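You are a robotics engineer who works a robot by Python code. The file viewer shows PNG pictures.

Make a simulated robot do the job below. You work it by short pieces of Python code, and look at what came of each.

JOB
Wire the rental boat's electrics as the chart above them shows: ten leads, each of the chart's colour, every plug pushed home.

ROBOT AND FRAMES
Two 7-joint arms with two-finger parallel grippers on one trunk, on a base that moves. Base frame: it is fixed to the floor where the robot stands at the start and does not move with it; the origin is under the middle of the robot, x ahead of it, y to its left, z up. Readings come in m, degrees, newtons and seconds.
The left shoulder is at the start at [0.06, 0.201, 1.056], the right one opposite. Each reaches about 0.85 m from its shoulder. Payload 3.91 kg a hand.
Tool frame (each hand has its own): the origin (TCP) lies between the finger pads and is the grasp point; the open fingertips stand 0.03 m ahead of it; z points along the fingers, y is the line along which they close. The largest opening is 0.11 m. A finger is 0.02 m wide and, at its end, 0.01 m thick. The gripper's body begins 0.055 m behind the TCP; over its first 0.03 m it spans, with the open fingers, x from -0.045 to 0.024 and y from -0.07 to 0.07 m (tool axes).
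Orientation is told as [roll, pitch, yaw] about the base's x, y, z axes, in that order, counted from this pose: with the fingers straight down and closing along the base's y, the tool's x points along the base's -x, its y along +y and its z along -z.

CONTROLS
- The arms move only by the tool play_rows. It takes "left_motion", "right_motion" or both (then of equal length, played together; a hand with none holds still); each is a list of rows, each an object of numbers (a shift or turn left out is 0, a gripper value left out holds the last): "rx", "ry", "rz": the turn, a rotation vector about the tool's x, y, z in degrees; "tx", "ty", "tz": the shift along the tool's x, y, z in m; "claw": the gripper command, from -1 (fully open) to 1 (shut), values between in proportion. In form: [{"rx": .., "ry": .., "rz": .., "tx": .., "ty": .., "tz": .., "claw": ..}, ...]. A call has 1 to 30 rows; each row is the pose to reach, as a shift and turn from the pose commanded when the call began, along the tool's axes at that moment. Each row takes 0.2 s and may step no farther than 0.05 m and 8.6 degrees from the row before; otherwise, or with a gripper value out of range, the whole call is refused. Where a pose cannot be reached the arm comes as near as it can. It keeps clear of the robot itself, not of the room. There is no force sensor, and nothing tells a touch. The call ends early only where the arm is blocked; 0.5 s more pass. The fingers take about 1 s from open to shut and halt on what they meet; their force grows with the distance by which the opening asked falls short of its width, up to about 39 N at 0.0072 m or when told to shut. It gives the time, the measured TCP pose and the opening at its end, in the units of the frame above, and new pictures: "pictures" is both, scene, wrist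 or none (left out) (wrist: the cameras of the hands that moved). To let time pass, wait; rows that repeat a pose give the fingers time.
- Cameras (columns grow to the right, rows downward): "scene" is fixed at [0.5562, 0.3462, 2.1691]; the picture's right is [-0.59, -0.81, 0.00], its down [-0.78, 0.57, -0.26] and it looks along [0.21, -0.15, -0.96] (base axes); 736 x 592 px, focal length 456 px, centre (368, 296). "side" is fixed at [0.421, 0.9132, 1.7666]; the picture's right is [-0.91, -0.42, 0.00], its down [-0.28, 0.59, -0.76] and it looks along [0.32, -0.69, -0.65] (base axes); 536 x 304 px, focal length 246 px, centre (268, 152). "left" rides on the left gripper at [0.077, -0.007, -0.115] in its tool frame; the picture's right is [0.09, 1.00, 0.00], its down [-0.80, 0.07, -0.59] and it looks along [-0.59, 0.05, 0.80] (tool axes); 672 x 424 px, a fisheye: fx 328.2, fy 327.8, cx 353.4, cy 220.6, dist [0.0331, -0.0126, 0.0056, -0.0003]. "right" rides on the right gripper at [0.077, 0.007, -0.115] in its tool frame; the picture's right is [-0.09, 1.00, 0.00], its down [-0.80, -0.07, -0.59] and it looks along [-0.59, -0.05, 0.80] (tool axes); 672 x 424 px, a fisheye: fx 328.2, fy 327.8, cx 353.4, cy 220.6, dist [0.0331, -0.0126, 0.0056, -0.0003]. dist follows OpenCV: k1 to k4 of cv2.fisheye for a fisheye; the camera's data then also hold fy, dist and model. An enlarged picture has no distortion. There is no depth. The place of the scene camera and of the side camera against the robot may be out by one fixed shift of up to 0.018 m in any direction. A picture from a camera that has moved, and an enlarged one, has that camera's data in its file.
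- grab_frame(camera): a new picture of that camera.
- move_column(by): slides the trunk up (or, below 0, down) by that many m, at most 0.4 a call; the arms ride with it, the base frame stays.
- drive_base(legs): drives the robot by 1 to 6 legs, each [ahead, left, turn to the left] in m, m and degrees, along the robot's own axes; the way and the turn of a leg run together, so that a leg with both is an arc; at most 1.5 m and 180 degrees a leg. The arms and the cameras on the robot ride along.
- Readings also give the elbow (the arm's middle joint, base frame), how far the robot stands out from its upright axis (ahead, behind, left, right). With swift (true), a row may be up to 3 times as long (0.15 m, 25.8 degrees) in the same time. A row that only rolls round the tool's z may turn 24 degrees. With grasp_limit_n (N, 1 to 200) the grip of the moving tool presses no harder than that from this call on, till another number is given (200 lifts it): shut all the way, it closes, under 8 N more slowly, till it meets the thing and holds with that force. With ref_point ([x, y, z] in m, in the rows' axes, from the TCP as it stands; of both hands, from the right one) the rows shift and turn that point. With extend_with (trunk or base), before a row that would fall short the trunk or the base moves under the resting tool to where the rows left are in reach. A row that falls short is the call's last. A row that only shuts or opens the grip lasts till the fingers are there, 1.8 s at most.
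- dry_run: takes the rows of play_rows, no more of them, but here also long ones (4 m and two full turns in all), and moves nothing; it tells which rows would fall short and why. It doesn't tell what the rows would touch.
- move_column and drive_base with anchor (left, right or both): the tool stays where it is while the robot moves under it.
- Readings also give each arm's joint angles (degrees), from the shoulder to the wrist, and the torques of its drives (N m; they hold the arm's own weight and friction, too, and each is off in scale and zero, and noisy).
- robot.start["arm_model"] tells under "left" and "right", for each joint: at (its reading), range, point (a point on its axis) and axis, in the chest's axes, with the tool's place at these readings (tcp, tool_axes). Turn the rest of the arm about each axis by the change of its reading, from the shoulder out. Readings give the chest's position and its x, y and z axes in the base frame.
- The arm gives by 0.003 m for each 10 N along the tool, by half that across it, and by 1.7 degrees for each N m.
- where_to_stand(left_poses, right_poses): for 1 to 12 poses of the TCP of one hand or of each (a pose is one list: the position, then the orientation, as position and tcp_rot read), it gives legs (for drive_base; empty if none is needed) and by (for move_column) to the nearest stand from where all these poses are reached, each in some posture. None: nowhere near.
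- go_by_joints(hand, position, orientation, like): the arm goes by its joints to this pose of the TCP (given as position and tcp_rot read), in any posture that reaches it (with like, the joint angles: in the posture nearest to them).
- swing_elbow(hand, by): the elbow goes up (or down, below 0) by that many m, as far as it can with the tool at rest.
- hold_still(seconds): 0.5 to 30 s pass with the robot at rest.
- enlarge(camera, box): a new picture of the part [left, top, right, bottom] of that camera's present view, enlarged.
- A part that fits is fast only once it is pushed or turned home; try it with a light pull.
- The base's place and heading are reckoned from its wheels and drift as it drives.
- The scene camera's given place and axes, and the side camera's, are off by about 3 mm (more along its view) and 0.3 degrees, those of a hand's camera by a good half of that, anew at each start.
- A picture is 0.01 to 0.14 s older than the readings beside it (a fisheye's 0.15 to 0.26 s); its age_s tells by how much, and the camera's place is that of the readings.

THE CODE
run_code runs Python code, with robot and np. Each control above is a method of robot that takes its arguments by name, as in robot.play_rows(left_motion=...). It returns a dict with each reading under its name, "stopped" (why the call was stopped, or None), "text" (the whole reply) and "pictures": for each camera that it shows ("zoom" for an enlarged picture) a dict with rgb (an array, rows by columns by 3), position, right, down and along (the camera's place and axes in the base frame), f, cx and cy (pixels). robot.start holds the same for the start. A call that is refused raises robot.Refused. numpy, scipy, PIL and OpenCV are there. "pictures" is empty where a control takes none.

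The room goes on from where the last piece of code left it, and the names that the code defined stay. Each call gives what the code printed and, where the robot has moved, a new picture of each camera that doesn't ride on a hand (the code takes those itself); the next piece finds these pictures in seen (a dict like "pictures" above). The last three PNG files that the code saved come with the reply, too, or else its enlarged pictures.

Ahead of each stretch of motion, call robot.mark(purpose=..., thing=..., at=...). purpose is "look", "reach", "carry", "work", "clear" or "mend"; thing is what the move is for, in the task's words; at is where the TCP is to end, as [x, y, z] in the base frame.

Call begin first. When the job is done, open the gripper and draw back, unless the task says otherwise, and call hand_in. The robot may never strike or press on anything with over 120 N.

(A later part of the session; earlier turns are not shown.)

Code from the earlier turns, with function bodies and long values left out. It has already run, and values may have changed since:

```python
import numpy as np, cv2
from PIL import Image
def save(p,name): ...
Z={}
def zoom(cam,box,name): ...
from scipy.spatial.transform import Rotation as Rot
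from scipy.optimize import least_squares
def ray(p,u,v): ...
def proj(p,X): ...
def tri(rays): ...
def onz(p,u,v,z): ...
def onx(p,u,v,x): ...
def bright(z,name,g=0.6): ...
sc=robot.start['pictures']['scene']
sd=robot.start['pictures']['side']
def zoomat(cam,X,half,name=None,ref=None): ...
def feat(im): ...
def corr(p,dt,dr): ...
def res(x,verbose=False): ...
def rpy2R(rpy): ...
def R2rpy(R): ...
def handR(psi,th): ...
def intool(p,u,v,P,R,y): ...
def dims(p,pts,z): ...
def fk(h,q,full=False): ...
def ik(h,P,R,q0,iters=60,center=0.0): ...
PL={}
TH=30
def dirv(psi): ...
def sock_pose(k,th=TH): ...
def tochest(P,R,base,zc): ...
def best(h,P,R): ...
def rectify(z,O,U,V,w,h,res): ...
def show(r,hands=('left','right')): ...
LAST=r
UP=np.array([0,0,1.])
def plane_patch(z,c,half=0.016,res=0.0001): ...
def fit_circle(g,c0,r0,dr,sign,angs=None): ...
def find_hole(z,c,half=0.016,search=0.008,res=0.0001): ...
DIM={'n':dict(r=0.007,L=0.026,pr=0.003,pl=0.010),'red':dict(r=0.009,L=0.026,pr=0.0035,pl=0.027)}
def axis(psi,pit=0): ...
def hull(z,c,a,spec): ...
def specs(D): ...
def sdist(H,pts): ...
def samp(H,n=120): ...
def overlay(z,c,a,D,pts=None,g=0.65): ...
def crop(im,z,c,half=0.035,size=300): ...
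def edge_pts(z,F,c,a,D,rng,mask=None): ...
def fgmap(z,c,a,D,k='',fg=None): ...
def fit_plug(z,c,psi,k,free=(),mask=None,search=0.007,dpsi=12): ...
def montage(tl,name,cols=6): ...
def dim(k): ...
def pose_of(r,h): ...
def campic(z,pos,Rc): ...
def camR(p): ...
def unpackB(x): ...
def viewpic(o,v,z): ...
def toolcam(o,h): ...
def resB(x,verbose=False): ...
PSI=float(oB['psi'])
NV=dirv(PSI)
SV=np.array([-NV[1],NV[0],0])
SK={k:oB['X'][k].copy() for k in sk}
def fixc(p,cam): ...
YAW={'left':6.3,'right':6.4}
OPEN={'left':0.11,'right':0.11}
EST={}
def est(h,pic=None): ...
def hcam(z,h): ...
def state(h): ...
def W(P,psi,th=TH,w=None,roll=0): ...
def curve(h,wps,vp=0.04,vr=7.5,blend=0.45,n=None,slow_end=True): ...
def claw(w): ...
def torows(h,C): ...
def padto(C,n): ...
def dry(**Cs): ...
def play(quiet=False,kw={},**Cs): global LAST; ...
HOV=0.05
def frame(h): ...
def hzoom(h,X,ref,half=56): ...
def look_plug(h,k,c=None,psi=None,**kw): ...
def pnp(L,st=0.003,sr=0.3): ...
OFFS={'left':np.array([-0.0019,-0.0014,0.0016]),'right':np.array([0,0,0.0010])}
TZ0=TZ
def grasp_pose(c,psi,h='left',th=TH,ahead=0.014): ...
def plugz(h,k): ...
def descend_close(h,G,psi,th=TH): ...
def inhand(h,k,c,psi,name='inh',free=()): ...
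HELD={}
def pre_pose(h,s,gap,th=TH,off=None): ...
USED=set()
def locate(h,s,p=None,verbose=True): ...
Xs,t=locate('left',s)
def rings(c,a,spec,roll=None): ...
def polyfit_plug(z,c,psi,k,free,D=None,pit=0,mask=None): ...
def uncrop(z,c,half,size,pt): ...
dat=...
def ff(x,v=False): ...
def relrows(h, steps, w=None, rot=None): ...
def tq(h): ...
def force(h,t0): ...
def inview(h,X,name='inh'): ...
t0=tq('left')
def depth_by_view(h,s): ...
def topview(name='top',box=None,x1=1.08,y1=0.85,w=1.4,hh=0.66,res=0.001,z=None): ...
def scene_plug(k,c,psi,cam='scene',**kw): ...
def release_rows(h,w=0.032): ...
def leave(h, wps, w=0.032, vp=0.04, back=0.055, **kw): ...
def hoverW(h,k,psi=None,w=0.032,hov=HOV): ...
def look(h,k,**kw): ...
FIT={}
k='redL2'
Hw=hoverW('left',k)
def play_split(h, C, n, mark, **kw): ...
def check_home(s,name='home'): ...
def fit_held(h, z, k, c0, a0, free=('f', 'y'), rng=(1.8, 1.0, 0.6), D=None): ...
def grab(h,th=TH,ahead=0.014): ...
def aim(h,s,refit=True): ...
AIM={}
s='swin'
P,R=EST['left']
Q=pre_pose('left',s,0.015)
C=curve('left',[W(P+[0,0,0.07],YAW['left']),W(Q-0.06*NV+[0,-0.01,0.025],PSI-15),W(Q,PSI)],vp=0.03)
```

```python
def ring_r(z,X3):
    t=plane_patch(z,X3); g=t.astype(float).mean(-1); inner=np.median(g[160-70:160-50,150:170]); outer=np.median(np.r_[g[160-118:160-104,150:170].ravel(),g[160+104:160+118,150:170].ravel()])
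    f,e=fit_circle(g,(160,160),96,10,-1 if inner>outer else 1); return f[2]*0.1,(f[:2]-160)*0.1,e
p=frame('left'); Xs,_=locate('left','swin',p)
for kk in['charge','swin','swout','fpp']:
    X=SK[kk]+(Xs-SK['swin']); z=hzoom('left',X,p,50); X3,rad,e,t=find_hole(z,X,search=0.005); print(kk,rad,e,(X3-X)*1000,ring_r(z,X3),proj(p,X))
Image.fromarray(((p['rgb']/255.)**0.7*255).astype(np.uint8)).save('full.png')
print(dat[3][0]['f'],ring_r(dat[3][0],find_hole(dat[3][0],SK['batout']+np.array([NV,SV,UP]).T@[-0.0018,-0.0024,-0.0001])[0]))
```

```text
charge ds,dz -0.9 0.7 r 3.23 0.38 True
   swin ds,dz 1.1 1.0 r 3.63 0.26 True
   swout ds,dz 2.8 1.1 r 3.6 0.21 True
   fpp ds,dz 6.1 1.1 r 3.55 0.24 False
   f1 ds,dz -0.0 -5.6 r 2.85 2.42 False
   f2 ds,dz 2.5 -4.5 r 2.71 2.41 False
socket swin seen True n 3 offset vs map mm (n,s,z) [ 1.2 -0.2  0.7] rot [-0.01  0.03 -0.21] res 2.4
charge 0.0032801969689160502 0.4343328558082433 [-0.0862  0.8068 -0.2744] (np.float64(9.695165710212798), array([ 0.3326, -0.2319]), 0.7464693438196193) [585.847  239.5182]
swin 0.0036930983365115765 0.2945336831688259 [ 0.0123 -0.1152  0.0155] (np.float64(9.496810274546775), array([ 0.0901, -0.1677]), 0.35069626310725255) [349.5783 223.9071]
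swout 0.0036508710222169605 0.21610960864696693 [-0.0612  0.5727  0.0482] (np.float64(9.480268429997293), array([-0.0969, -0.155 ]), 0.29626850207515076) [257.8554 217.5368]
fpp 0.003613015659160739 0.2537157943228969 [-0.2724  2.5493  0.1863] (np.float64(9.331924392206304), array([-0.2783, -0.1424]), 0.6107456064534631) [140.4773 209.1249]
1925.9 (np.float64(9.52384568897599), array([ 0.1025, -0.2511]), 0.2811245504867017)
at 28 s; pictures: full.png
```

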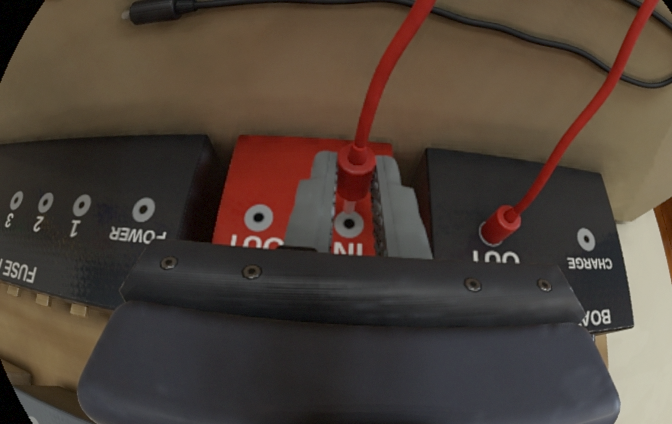

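```python
def solve_view(L,st=0.002,sr=0.35):
    def f(x):
        out=[]
        for z,X,uv,sg,kk in L:
            q=corr(z,x[:3],x[3:]); out+=list((proj(q,X)-uv)*np.linalg.norm(X-q['position'])/q['f']/sg)
        return np.r_[out,x[:3]/st,x[3:]/np.radians(sr)]
    so=least_squares(f,np.zeros(6),loss='soft_l1'); return so
RED=('batout','swin','swout','fpp')
def locate(h,s,p=None,verbose=True):
    if p is None: p=frame(h)
    cand=[]
    for kk in sorted(SK,key=lambda q:np.linalg.norm(SK[q]-SK[s])):
        if kk in USED or abs((SK[kk]-SK[s])@SV)>0.33: continue
        X=SK[kk]+OFFS[h]; u,v=proj(p,X)
        if 15<u<657 and 12<v<250: cand.append((kk,X,hzoom(h,X,p,50)))
    x=np.zeros(6); L=[]; so=None; info=[]
    for kk,X,z in cand:
        zz=corr(z,x[:3],x[3:])
        try: X3,rad,e,t=find_hole(zz,X,search=0.006)
        except Exception: continue
        ok=e<0.7 and abs(rad-(0.0037 if kk in RED else 0.00321))<0.00016
        info.append((kk,round(rad*1000,2),round(e,2),ok))
        if ok: L.append((z,X,proj(zz,X3),0.0001 if kk==s else 0.0002,kk)); so=solve_view(L); x=so.x
    Rm=Rot.from_rotvec(x[3:]).as_matrix(); cp=p['position']; Xs=cp+Rm.T@(SK[s]+OFFS[h]-cp-x[:3]); B=np.array([NV,SV,UP])
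    sd_=np.sqrt(np.diag(B@np.linalg.inv(so.jac.T@so.jac)[:3,:3]@B.T))*1000 if so else None
    if verbose: print(info)
    print('socket',s,'seen',s in [l[4] for l in L],'n',len(L),'offset (n,s,z)',np.round(B@(Xs-SK[s])*1000,1),'rot',np.degrees(x[3:]).round(2),'res',np.abs(so.fun[:-6]).max().round(1) if L else None,'sd',None if sd_ is None else sd_.round(1))
    LOC[h]=dict(x=x,L=L,seen=s in [l[4] for l in L]); return Xs,None
LOC={}
Xs,_=locate('left','swin')
print(LAST['robot x, y, heading'],LAST['chest axes'],LAST['chest position'])
q=LAST['left_joint angles']; pp,rr=fk('left',q); CA=np.array(LAST['chest axes']).T; print(CA@pp+LAST['chest position'],R2rpy(CA@rr),LAST['left_position'],LAST['left_tcp_rot'])
```

```text
[('swin', np.float64(3.63), 0.25, np.True_), ('swout', np.float64(3.6), 0.21, np.True_), ('fpp', np.float64(3.66), 0.24, np.True_), ('charge', np.float64(3.28), 0.37, np.True_), ('f1', np.float64(3.23), 0.32, np.True_), ('f2', np.float64(3.23), 0.31, np.True_)]
socket swin seen True n 6 offset (n,s,z) [ 2.9 -0.3 -0.1] rot [-0.26 -0.04 -0.78] res 0.7 sd [0.5 0.2 1.1]
[0.2789, 0.0485, 6.3] [[0.9937, 0.1121, -0.0023], [-0.1121, 0.9937, -0.0005], [0.0023, 0.0007, 1.0]] [0.2817, 0.05, 1.0607]
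[0.8985 0.4125 0.9112] [  0.2589 -30.1711   6.0578] [0.9018, 0.4115, 0.9123] [0.3, -30.0, 6.0]
at 28 s; pictures: 328_zoom.png, 329_zoom.png, 330_zoom.png
```

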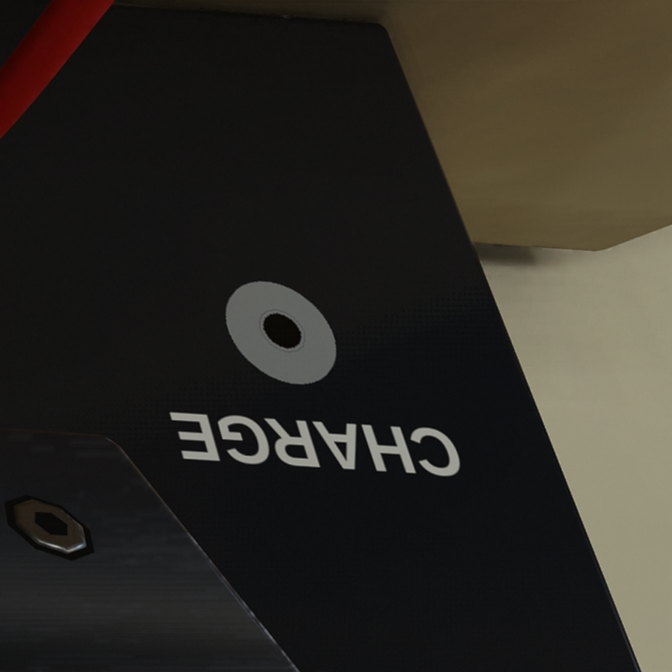

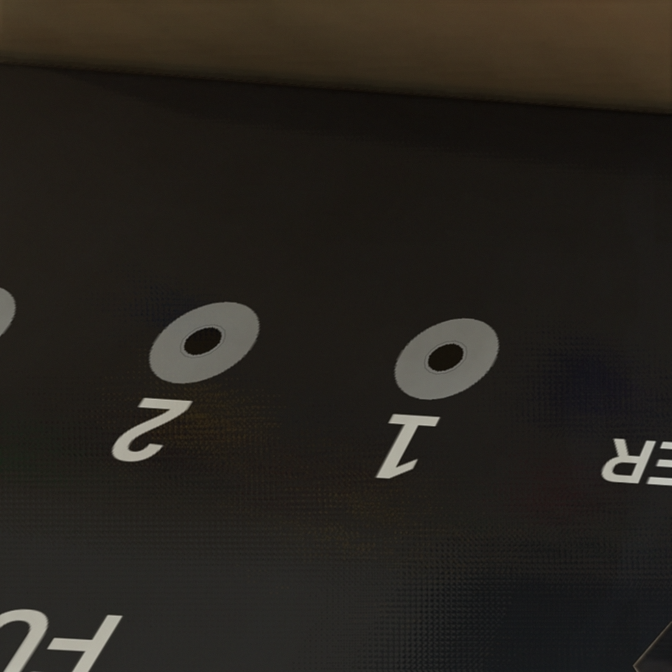

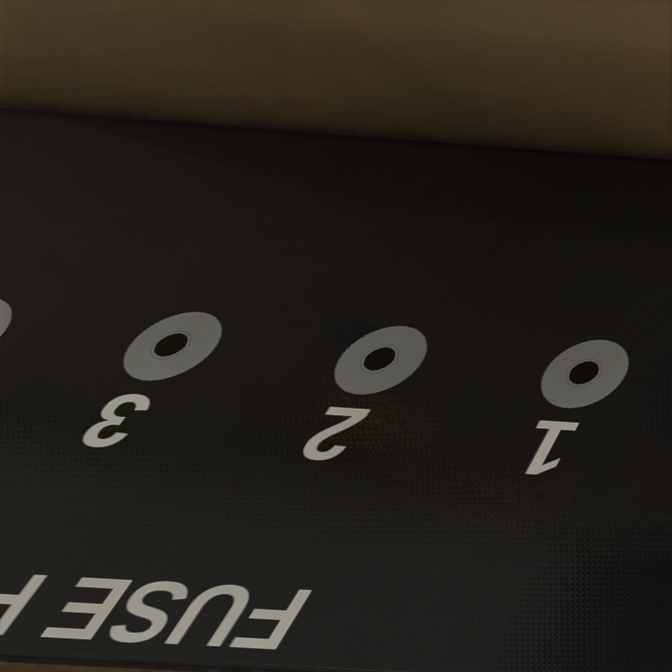

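```python
def sideviews(h,name='side3',half=0.03):
    o='right' if h=='left' else 'left'; A=AIM[h]; Xs=A['Xs']; P,R=EST[h]; H=HELD[h]; D=dim(H['k']); tl=[]
    Rm=Rot.from_rotvec(LOC[h]['x'][3:]).as_matrix(); cc=Xs+Rm@(P+R@H['c']-Xs); aa=Rm@R@H['a']
    zs=[fixc(zoomat('side',Xs,44,None,fixc(sd,'side')),'side'),fixc(zoomat('scene',Xs,61,None,fixc(sc,'scene')),'scene')]
    pr=frame(o); u,v=proj(pr,Xs)
    if 10<u<660 and 10<v<414: zs.append(hzoom(o,Xs,pr,45))
    for z_ in zs:
        try: X3,rad,e,t=find_hole(z_,Xs,search=0.009); zz=corr(z_,Xs-X3,np.zeros(3))
        except Exception: zz=z_
        raw=np.asarray(zz['rgb']).astype(float); mid=Xs-0.015*NV; kk=500/2/(zz['f']/np.dot(mid-zz['position'],zz['along'])*half); u,v=proj(zz,mid)
        im=np.ascontiguousarray(crop(np.clip((raw/255)**0.6*380-50,0,255).astype(np.uint8),zz,mid,half,500))
        for sp in specs(D)[:2]: cv2.polylines(im,[np.round(((hull(zz,cc,aa,sp)-[u,v])*kk+250)*16).astype(np.int32)],True,(0,255,255),1,cv2.LINE_AA,4)
        cv2.polylines(im,[np.round(((proj(zz,rings(Xs,NV,[(0,0.0095)]))-[u,v])*kk+250)*16).astype(np.int32)],True,(0,255,0),1,cv2.LINE_AA,4)
        tl.append(im)
    montage(tl,name,len(tl))
aim('left','swin'); sideviews('left')
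```

```text
socket swin seen True n 6 offset (n,s,z) [ 2.9 -0.3 -0.1] rot [-0.26 -0.04 -0.78] res 0.7 sd [0.5 0.2 1.1]
slip fwd,y [0.09 0.06] err 0.28
socket - tip (n,s,z) mm [18.   1.6  0.2] axis yaw -0.0 pitch -0.0
at 28 s; pictures: pre.png, side3.png
```

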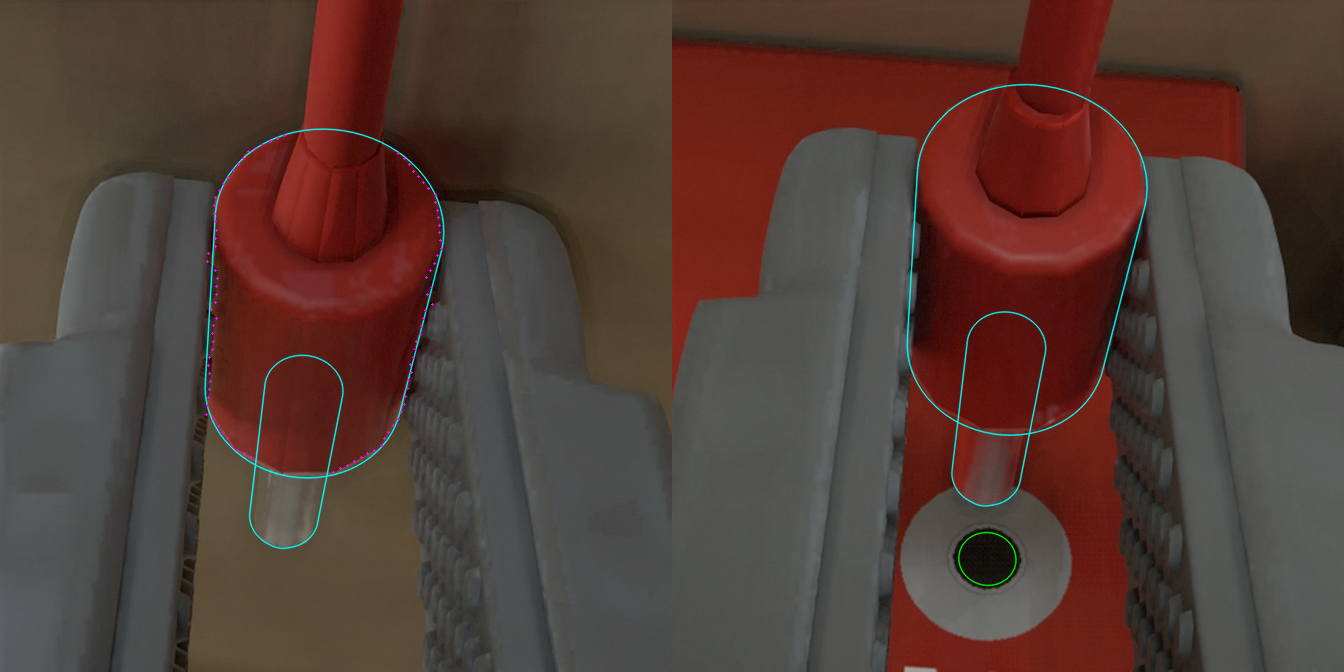

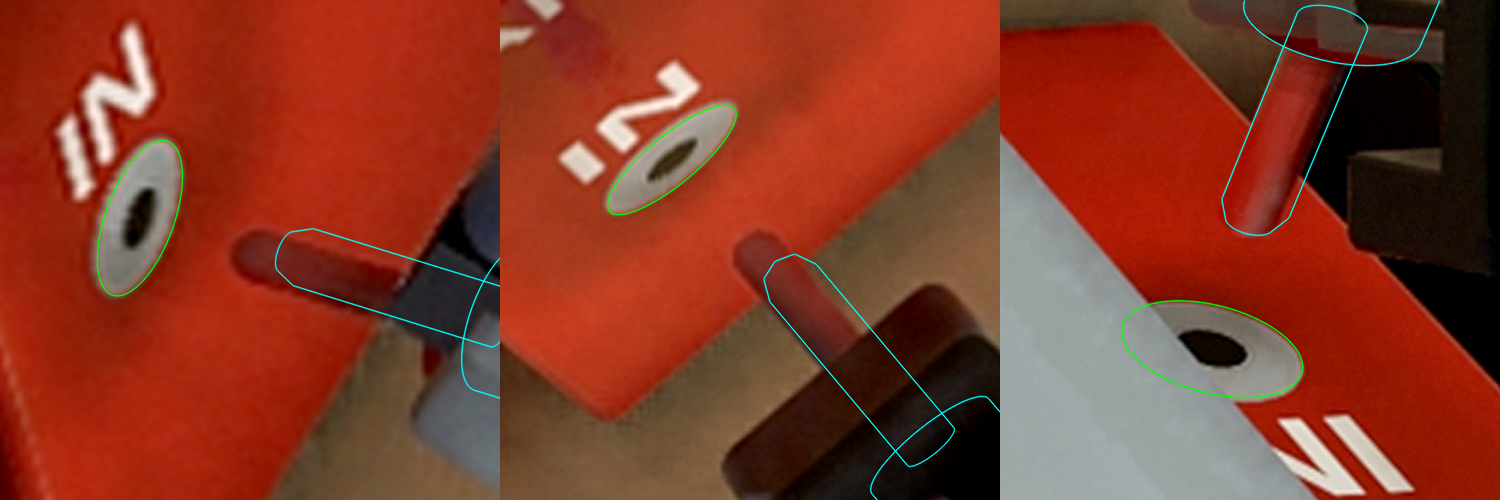

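```python
def settle(t=0.5):
    global LAST
    LAST=robot.hold_still(seconds=t)
    for h in('left','right'): est(h)
settle(); print(LAST['left_position'],LAST['left_tcp_rot'])
aim('left','swin'); sideviews('left')
```

```text
[0.9015, 0.4114, 0.9122] [0.2, -30.0, 5.9]
socket swin seen True n 6 offset (n,s,z) [-1.9 -2.1  0. ] rot [ 0.09 -0.06  0.19] res 0.4 sd [0.5 0.2 1. ]
slip fwd,y [0.11 0.09] err 0.32
socket - tip (n,s,z) mm [13.6 -0.   0.4] axis yaw -0.1 pitch -0.0
at 29 s; pictures: scene, side, pre.png, side3.png
```

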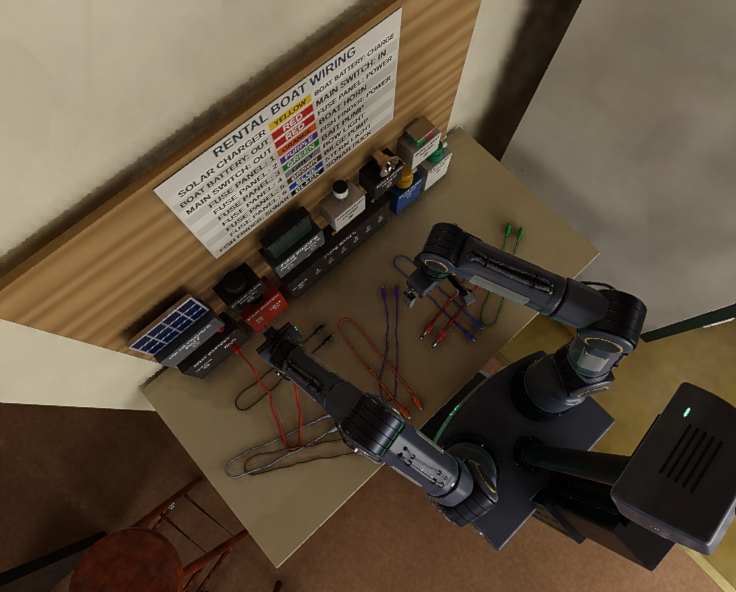

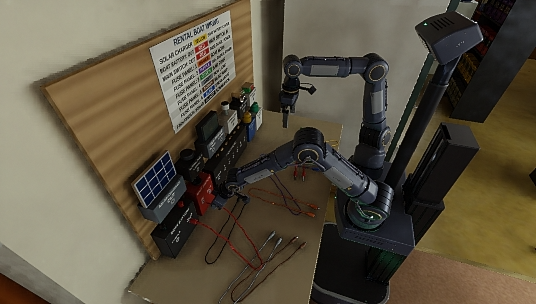

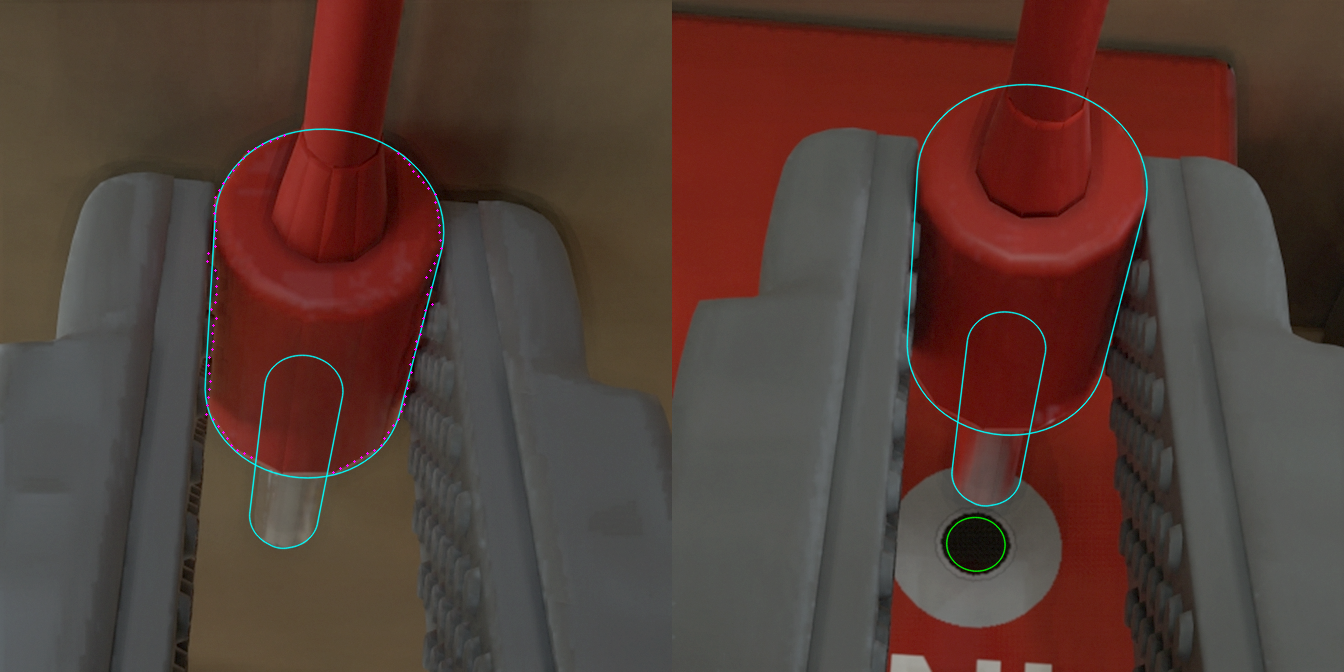

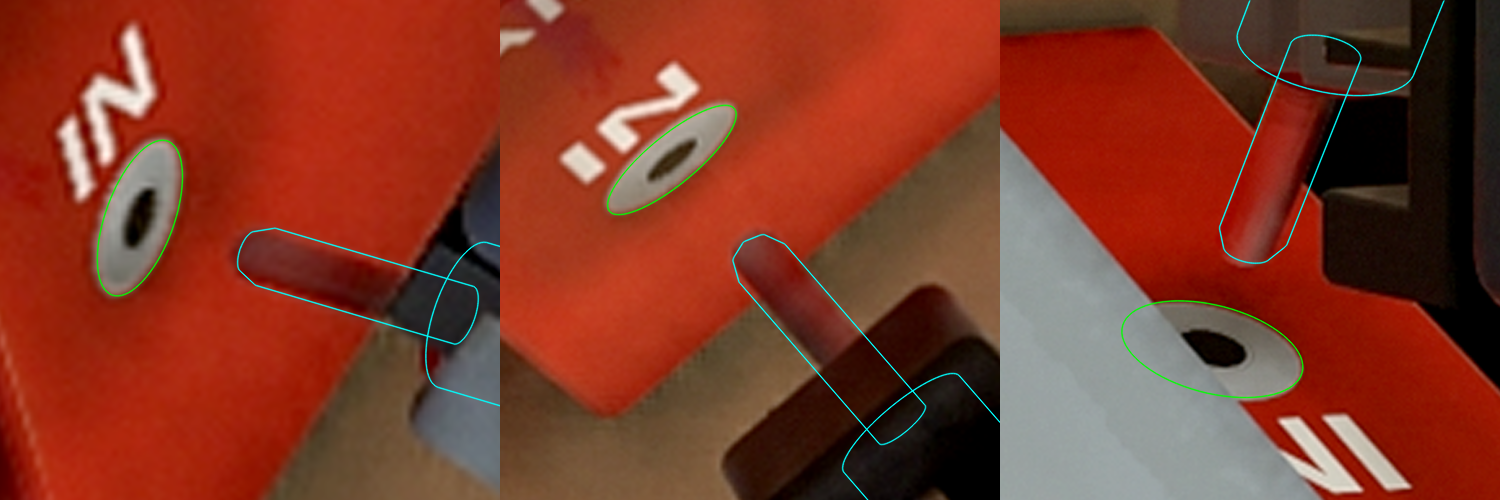

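```python
OFFS['left']=np.array([-0.0017,-0.0022,0.0006])
def f6(h,t0): return round(float(-(tq(h)-t0)[5]/0.2*(1 if h=='left' else -1)),1)
def tip_in(h,name,depth=5.0,adj=(0,0)):
    A=AIM[h]; n,ds,dz=A['d']; ds+=adj[0]; dz+=adj[1]; D=dim(HELD[h]['k']); P,R=EST[h]
    robot.mark(purpose='work',thing=name,at=[float(v) for v in P+NV*(n*1e-3+D['pl'])])
    steps=[(0.3*n,0.6*ds,0.6*dz),(0.7*n,ds,dz),(n,ds,dz),(n+0.55*depth,ds,dz),(n+depth,ds,dz)]
    A['P0']=P.copy(); play(quiet=True,**{h:relrows(h,steps)}); A['in']=depth
    F=force(h,A['t0']); print('tip in: moved',(np.array([NV,SV,UP])@(EST[h][0]-P)*1000).round(1),'of',round(n+depth,1),'force',F.round(1),'dtau',(tq(h)-A['t0']).round(2)); return F
def press(h,over=9.0):
    A=AIM[h]; D=dim(HELD[h]['k']); rem=D['pl']*1000-A['in']; tot=rem+over
    m=int(np.ceil(tot/5.5))+1; v=np.ones(m); v[-1]=0.4; v[0]=0.7; xs=np.cumsum(v)/v.sum()*tot
    play(quiet=True,**{h:relrows(h,[(x_,0,0) for x_ in xs])}); A['over']=over
    F=force(h,A['t0']); A['Fp']=F; print('press: force',F.round(1),'dtau',(tq(h)-A['t0']).round(2),'tilt',state(h)[4].round(1)); return F
def gap_by_view(h):
    s=AIM[h]['s']; USED.add(s); p=frame(h); Xs_,_=locate(h,s,p,verbose=False); P,R=EST[h]; H=HELD[h]
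    z=hzoom(h,P+R@(H['c']+0.012*H['a']),p,56); Z['home']=z; g=fit_held(h,z,H['k'],H['c'],H['a'],rng=(1.5,0.8))
    fr=P+R@(H['c']+H['a']*0.013); print('face - socket (n,s,z) mm',np.round(np.array([NV,SV,UP])@(fr-Xs_)*1000,1),'slip',g['x'].round(1)); bright(z,'seat',0.6)
def pull(h,back):
    A=AIM[h]; play(quiet=True,**{h:relrows(h,[(-0.45*back,0,0),(-0.8*back,0,0),(-0.95*back,0,0),(-back,0,0)])})
    F=force(h,A['t0']); print('pull: force',F.round(1),'dtau',(tq(h)-A['t0']).round(2),'tilt',state(h)[4].round(1)); return F
F=tip_in('left','red lead, second plug into MAIN SWITCH: IN')
if abs((tq('left')-AIM['left']['t0'])[5])<1.3:
    F=press('left',9.5)
    if F[0]>18: pull('left',12.5)
    gap_by_view('left')
else: inview('left',AIM['left']['Xs']-0.02*NV)
```

```text
tip in: moved [18.6  0.4  2.4] of 18.6 force [-1.6 -1.   0.9] dtau [-0.73 -0.09  0.09  0.34  0.09  0.18 -0.09]
press: force [21.5  0.9  0.4] dtau [-2.47 -2.66  1.2  -7.24  0.54 -3.87 -0.06] tilt 28.9
pull: force [-10.   -2.5   3. ] dtau [-1.11 -0.08 -0.02  2.4  -0.02  1.57 -0.02] tilt 30.2
socket swin seen False n 4 offset (n,s,z) [-2.2 -1.2  0.7] rot [0.07 0.   0.05] res 0.4 sd [0.5 0.3 0.8]
face - socket (n,s,z) mm [-0.3  0.1  0.4] slip [-0.2  0. ]
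at 33 s; pictures: scene, side, seat.png
```

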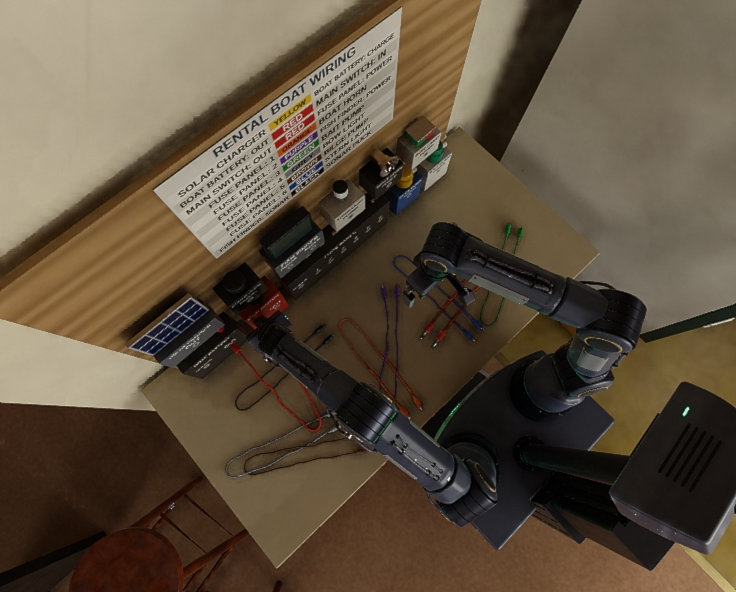

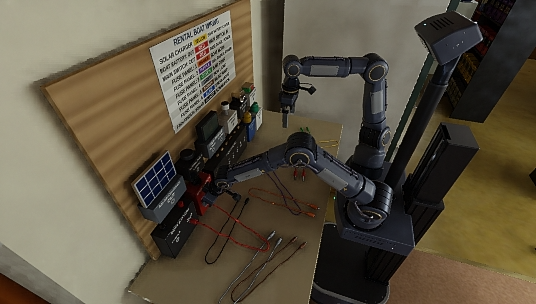

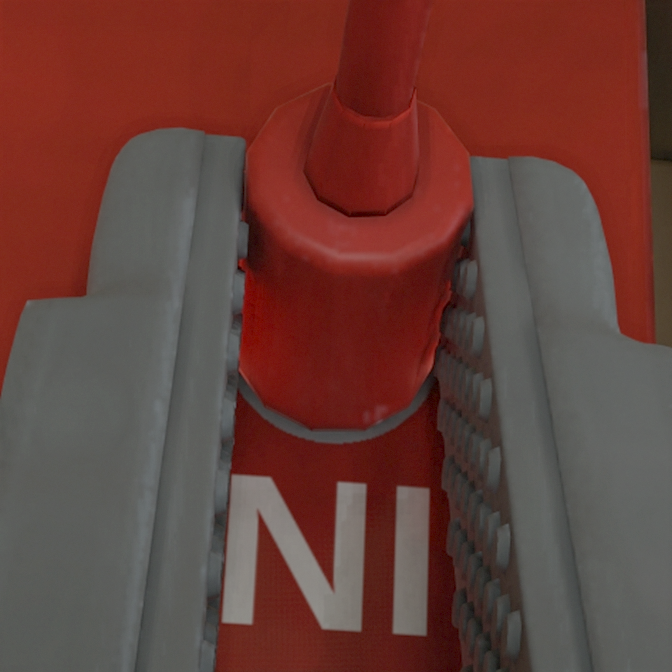

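```python
scc=fixc(sc,'scene')
for uv in [(556,305),(575,330),(640,335),(736,315),(470,125)]: print(uv,onz(scc,*uv,0.0),onz(scc,*uv,0.82))
PL['orange1']=scene_plug('orange1',PL['orange1'][0],-175)
k='orange1'; Hw=hoverW('left',k,psi=PL[k][1] if PL[k][1]<0 else PL[k][1]-360); print(Hw)
CL=leave('left',[W([0.74,0.35,1.0],-70),W(Hw[:3]+[0.03,0.02,0.04],Hw[3]+20),Hw],vr=8.2)
CR=curve('right',[W([0.68,-0.40,1.17],-30,10,0.032)],n=len(CL)-6)
print(len(CL),len(CR)); dry(left=CL[1:],right=CR)
topview(box=[170,200,620,560]);
```

```text
(556, 305) [ 0.4708 -0.7213  0.    ] [ 0.5094 -0.3168  0.82  ]
(575, 330) [ 0.3253 -0.711   0.    ] [ 0.4194 -0.3104  0.82  ]
(640, 335) [ 0.124  -0.9449  0.    ] [ 0.2949 -0.4551  0.82  ]
(736, 315) [-0.0803 -1.3899  0.    ] [ 0.1686 -0.7303  0.82  ]
(470, 125) [ 1.4989 -1.0298  0.    ] [ 1.1452 -0.5076  0.82  ]
orange1 scene [0.5311 0.2411 0.8274] -172.0 err 0.46 92
[   0.5433    0.2408    0.9018 -171.9917   30.        0.        0.032 ]
25 19
dry 24 rows: every row is in reach
at 33 s; pictures: scene, side, sp_orange1.png, top.png
```

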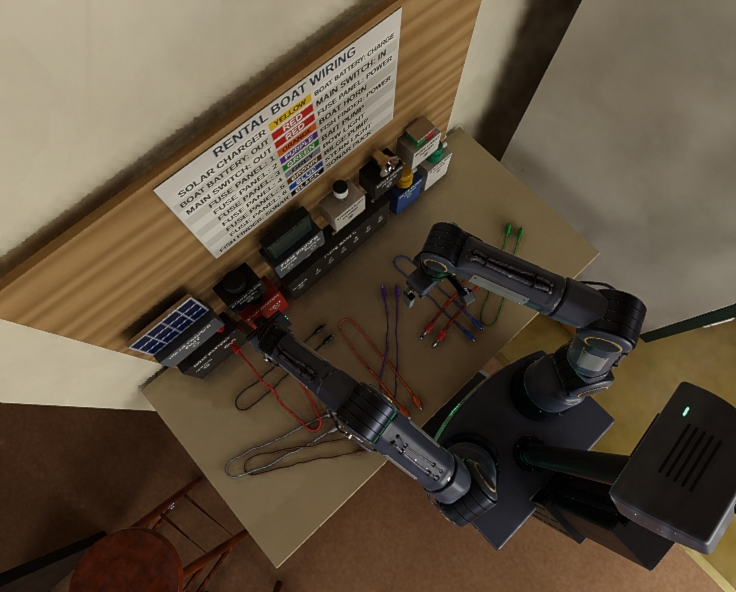

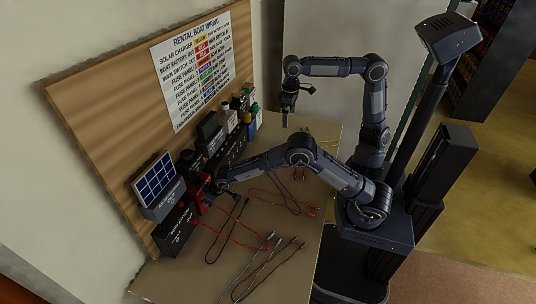

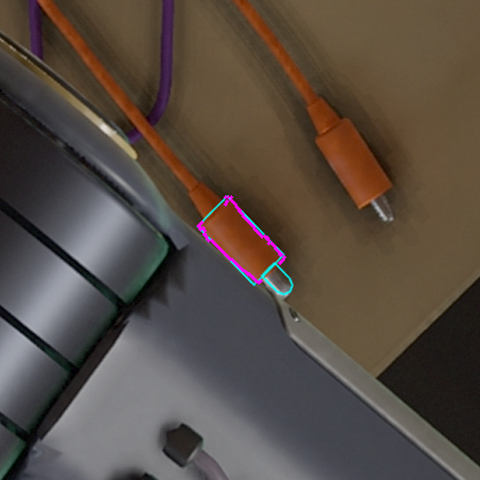

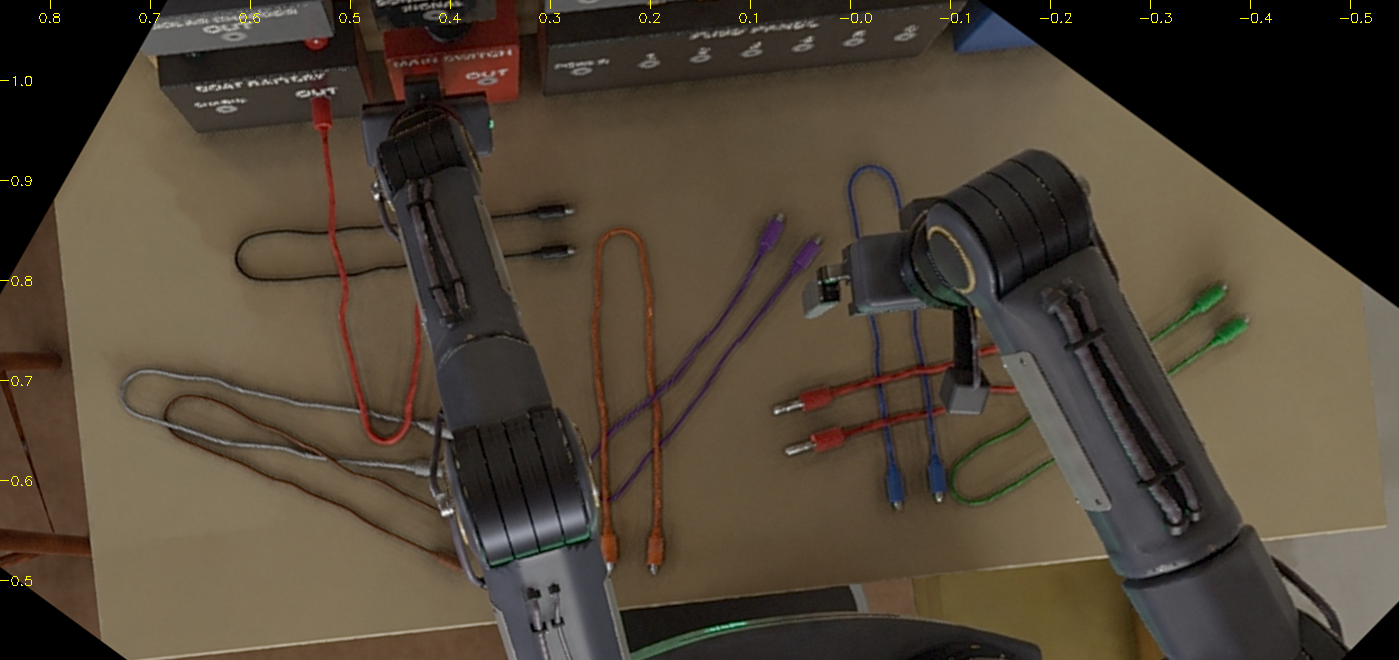

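```python
def go_next(h,k,via,old,new,psi=None,w=0.032,other=None,vr=8.2,back=0.055,hov=HOV,**lk):
    Hw=hoverW(h,k,psi=psi,w=w,hov=hov); P,R=EST[h]; C=leave(h,list(via(Hw))+[Hw],w=w,vr=vr,back=back)
    Cs={h:C[1:]}
    if other: Cs.update(other)
    if len(C)>31 or 'every row' not in dry(**Cs)['text']: print('NOT MOVED',len(C)); return None
    robot.mark(purpose='clear',thing=old,at=[float(v) for v in P-R[:,2]*back]); play(quiet=True,**{h:C[:1]})
    robot.mark(purpose='reach',thing=new,at=[float(v) for v in Hw[:3]-[0,0,hov]])
    r=play(**Cs); settle()
    return look(h,k,**lk)
PL['orange1']=(np.array([0.5315,0.2408,0.8274]),-175.0)
f=go_next('left','orange1',lambda Hw:[W([0.74,0.35,1.0],-70),W(Hw[:3]+[0.03,0.02,0.04],Hw[3]+20)],'red lead, second plug','orange lead, first plug',other={'right':CR})
check_home('swin')
```

```text
dry 25 rows: left hand would fall short: row 25 (row 25: joint 4 at its end (1 is at the shoulder); short by 0.006 m and 222.0 degrees; another posture of the arm reaches the last pose; with extend_with the robot looks for a place from which the rows are in reach)
NOT MOVED 26
at 33 s; pictures: scene, side, home.png
```

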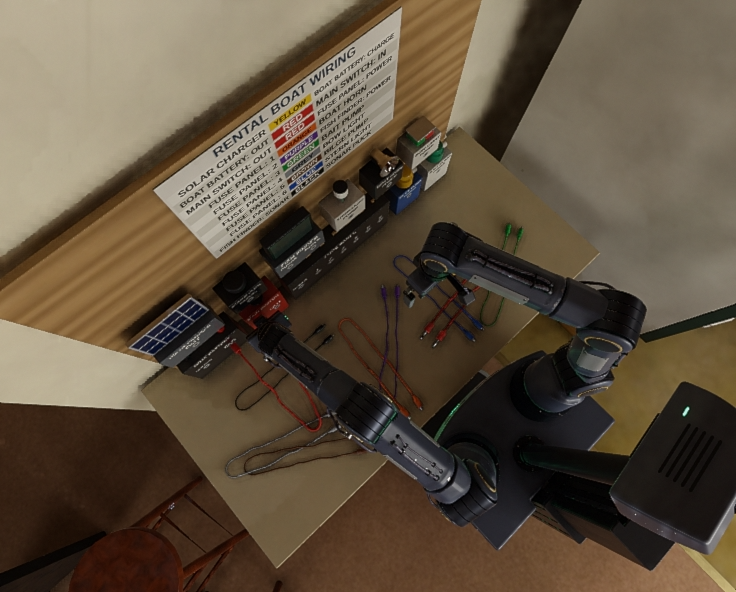

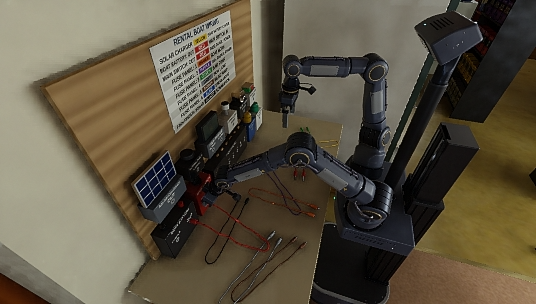

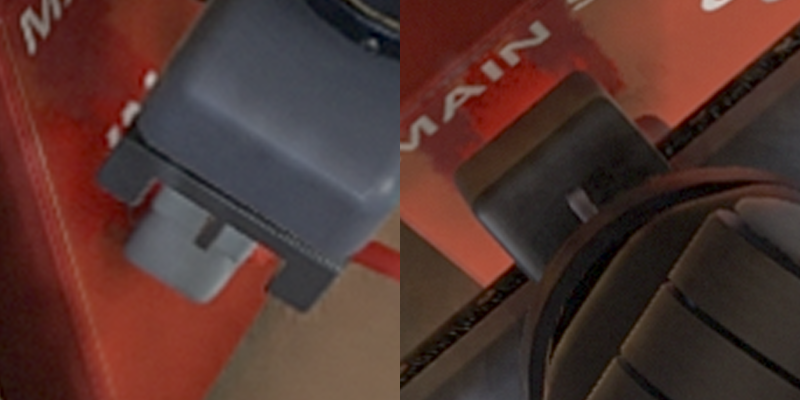

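```python
def torows(h,C):
    P,R=EST[h]; rows=[]; prev=np.zeros(3)
    for c in C:
        Rr=rpy2R([c[5],-c[4],c[3]]); t=R.T@(c[:3]-P); rv=Rot.from_matrix(R.T@Rr).as_rotvec(degrees=True); n=np.linalg.norm(rv)
        if n>1:
            alt=rv*(1-360/n)
            if np.linalg.norm(alt-prev)<np.linalg.norm(rv-prev): rv=alt
        prev=rv
        rows.append(dict(tx=float(t[0]),ty=float(t[1]),tz=float(t[2]),rx=float(rv[0]),ry=float(rv[1]),rz=float(rv[2]),claw=claw(c[6])))
    return rows
f=go_next('left','orange1',lambda Hw:[W([0.74,0.35,1.0],-70),W(Hw[:3]+[0.03,0.02,0.04],Hw[3]+20)],'red lead, second plug','orange lead, first plug',other={'right':CR})
check_home('swin')
```

```text
dry 25 rows: every row is in reach
left 25 rows; at [0.5427 0.2432 0.9026] [-174.9   29.8    0.1] off mm [-1.   3.4  0.8] grip 0.0327 q [9.5, 34.7, 20.9, 119.7, -26.0, 65.4, -145.5]
right 25 rows; at [ 0.6797 -0.4013  1.1684] [-30.1  10.   -0.1] off mm [-0.3 -1.3 -1.6] grip 0.0318 q [-47.3, -8.1, -67.1, 83.9, -28.8, 81.9, 14.1]
orange1 at [0.5269 0.2404 0.828 ] psi -175.7 moved mm [-2.9  1.8  0. ] err 0.13 96 pit 0.0 {'r': 7.0, 'L': 26.0, 'pr': 3.0, 'pl': 10.0}
at 41 s; pictures: scene, side, look.png, home.png
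```

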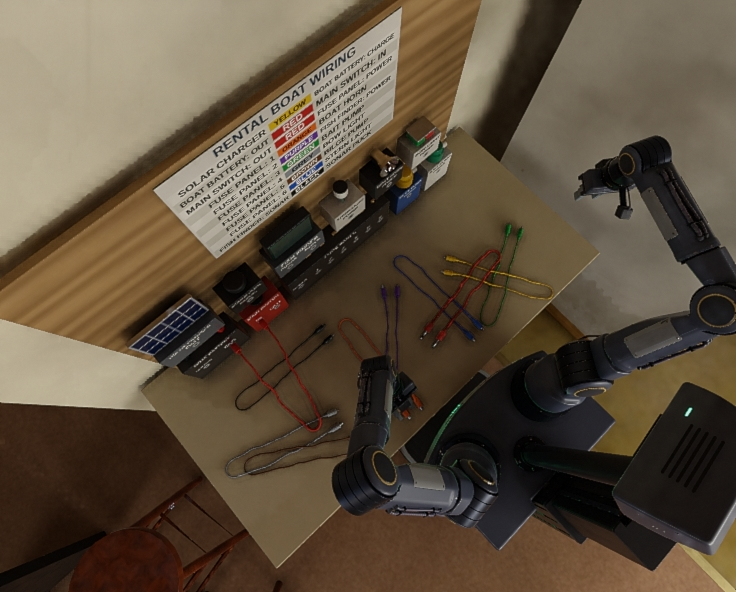

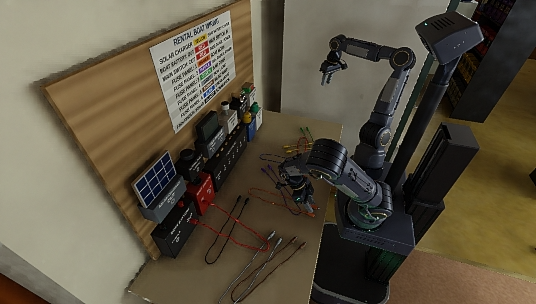

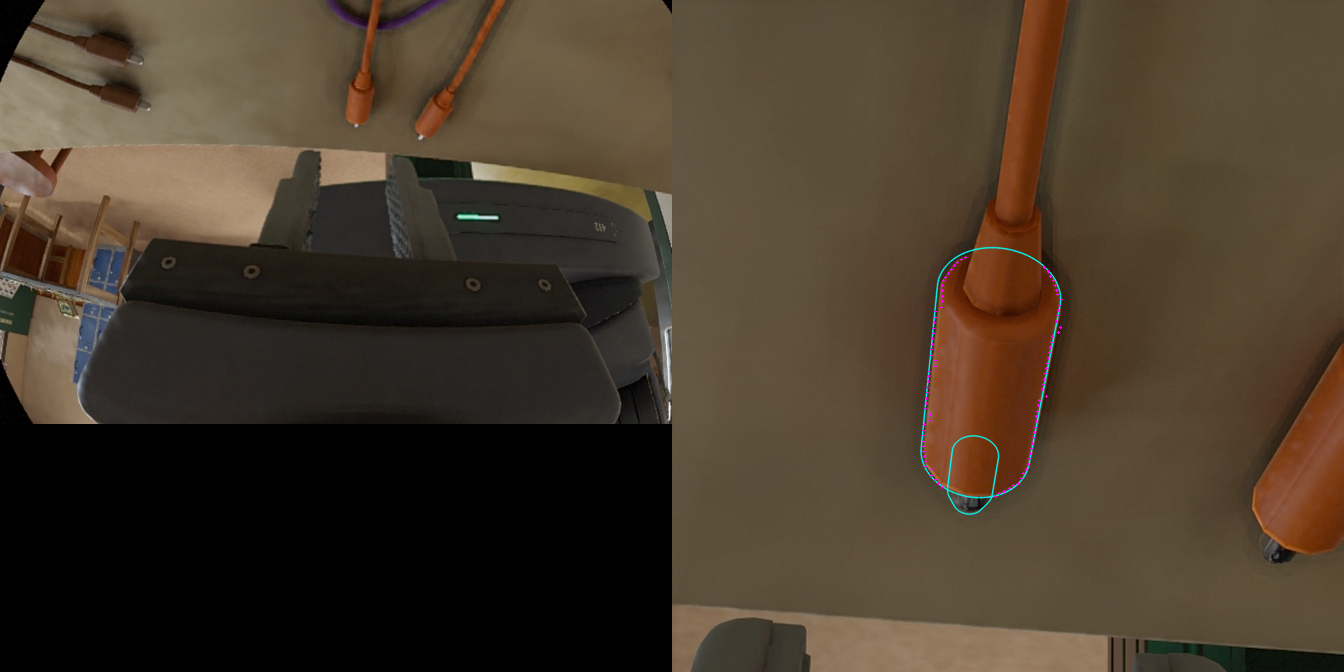

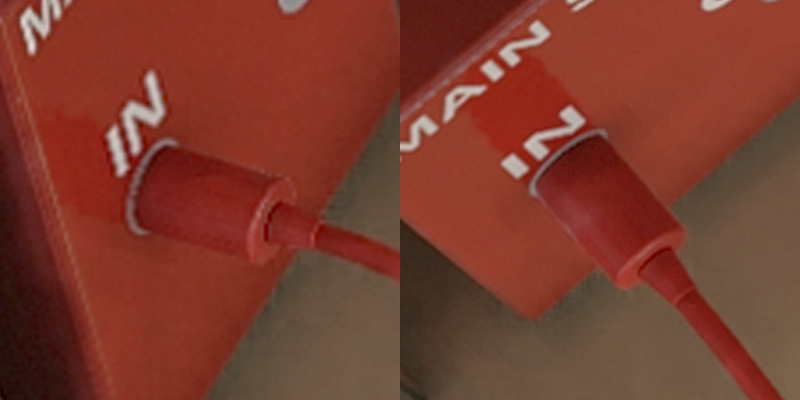

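```python
DIM['n']['r']=0.0069
def carry(h,s,via,name,gap=0.014,vp=0.032,vr=8.0,th=TH,psi=None):
    P,R=EST[h]; Q=pre_pose(h,s,gap,th); psi=PSI if psi is None else psi
    C=curve(h,list(via(P,Q))+[W(Q,psi,th)],vp=vp,vr=vr)
    if LAST[h+'_grip_width']<0.009 or LAST[h+'_grip_width']>0.018: print('GRIP?'); return
    if len(C)>30:
        print('long',len(C)); parts=[C[:len(C)//2],C[len(C)//2:]]
        if 'every row' not in dry(**{h:C[np.unique(np.linspace(0,len(C)-1,30).round().astype(int))]})['text']: print('NOT MOVED'); return
    else:
        parts=[C]
        if 'every row' not in dry(**{h:C})['text']: print('NOT MOVED'); return
    robot.mark(purpose='carry',thing=name,at=[float(v) for v in Q])
    for c_ in parts:
        r=play(**{h:c_})
        if r['stopped']: return
    settle(); return aim(h,s)
g=grab('left')
carry('left','f1',lambda P,Q:[W(P+[0.01,-0.01,0.085],-160),W([0.66,0.175,0.97],-80),W(Q-0.08*NV+[0,-0.005,0.025],PSI-8)],'orange lead, first plug to FUSE PANEL: 1')
sideviews('left')
```

```text
left 6 rows; at [0.5403 0.2402 0.8524] [-175.7   30.    -0.1] off mm [-0.6 -1.2  0.6] grip 0.0122 q [9.3, 43.0, 17.6, 120.1, -31.5, 58.0, -143.0]
held orange1 fwd/y/up mm [ 13.34   0.13 -23.88] err 0.15 | by size: dfwd,dy,dup [ 2.    0.13 -1.23] 0.12
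dry 26 rows: every row is in reach
left 26 rows; at [0.9422 0.2015 0.9148] [ 6.  30.1 -0.2] off mm [-0.1  1.6  0.4] grip 0.0122 q [-34.8, 63.4, -39.4, 72.3, 16.2, 27.0, 3.5]
socket f1 seen True n 8 offset (n,s,z) [-2.7 -1.8  1.3] rot [0.06 0.03 0.2 ] res 0.6 sd [0.5 0.2 0.9]
slip fwd,y [-0.6   0.09] err 0.18
socket - tip (n,s,z) mm [14.9 -0.3  1.2] axis yaw -0.2 pitch 0.0
at 49 s; pictures: scene, side, held.png, pre.png, side3.png
```

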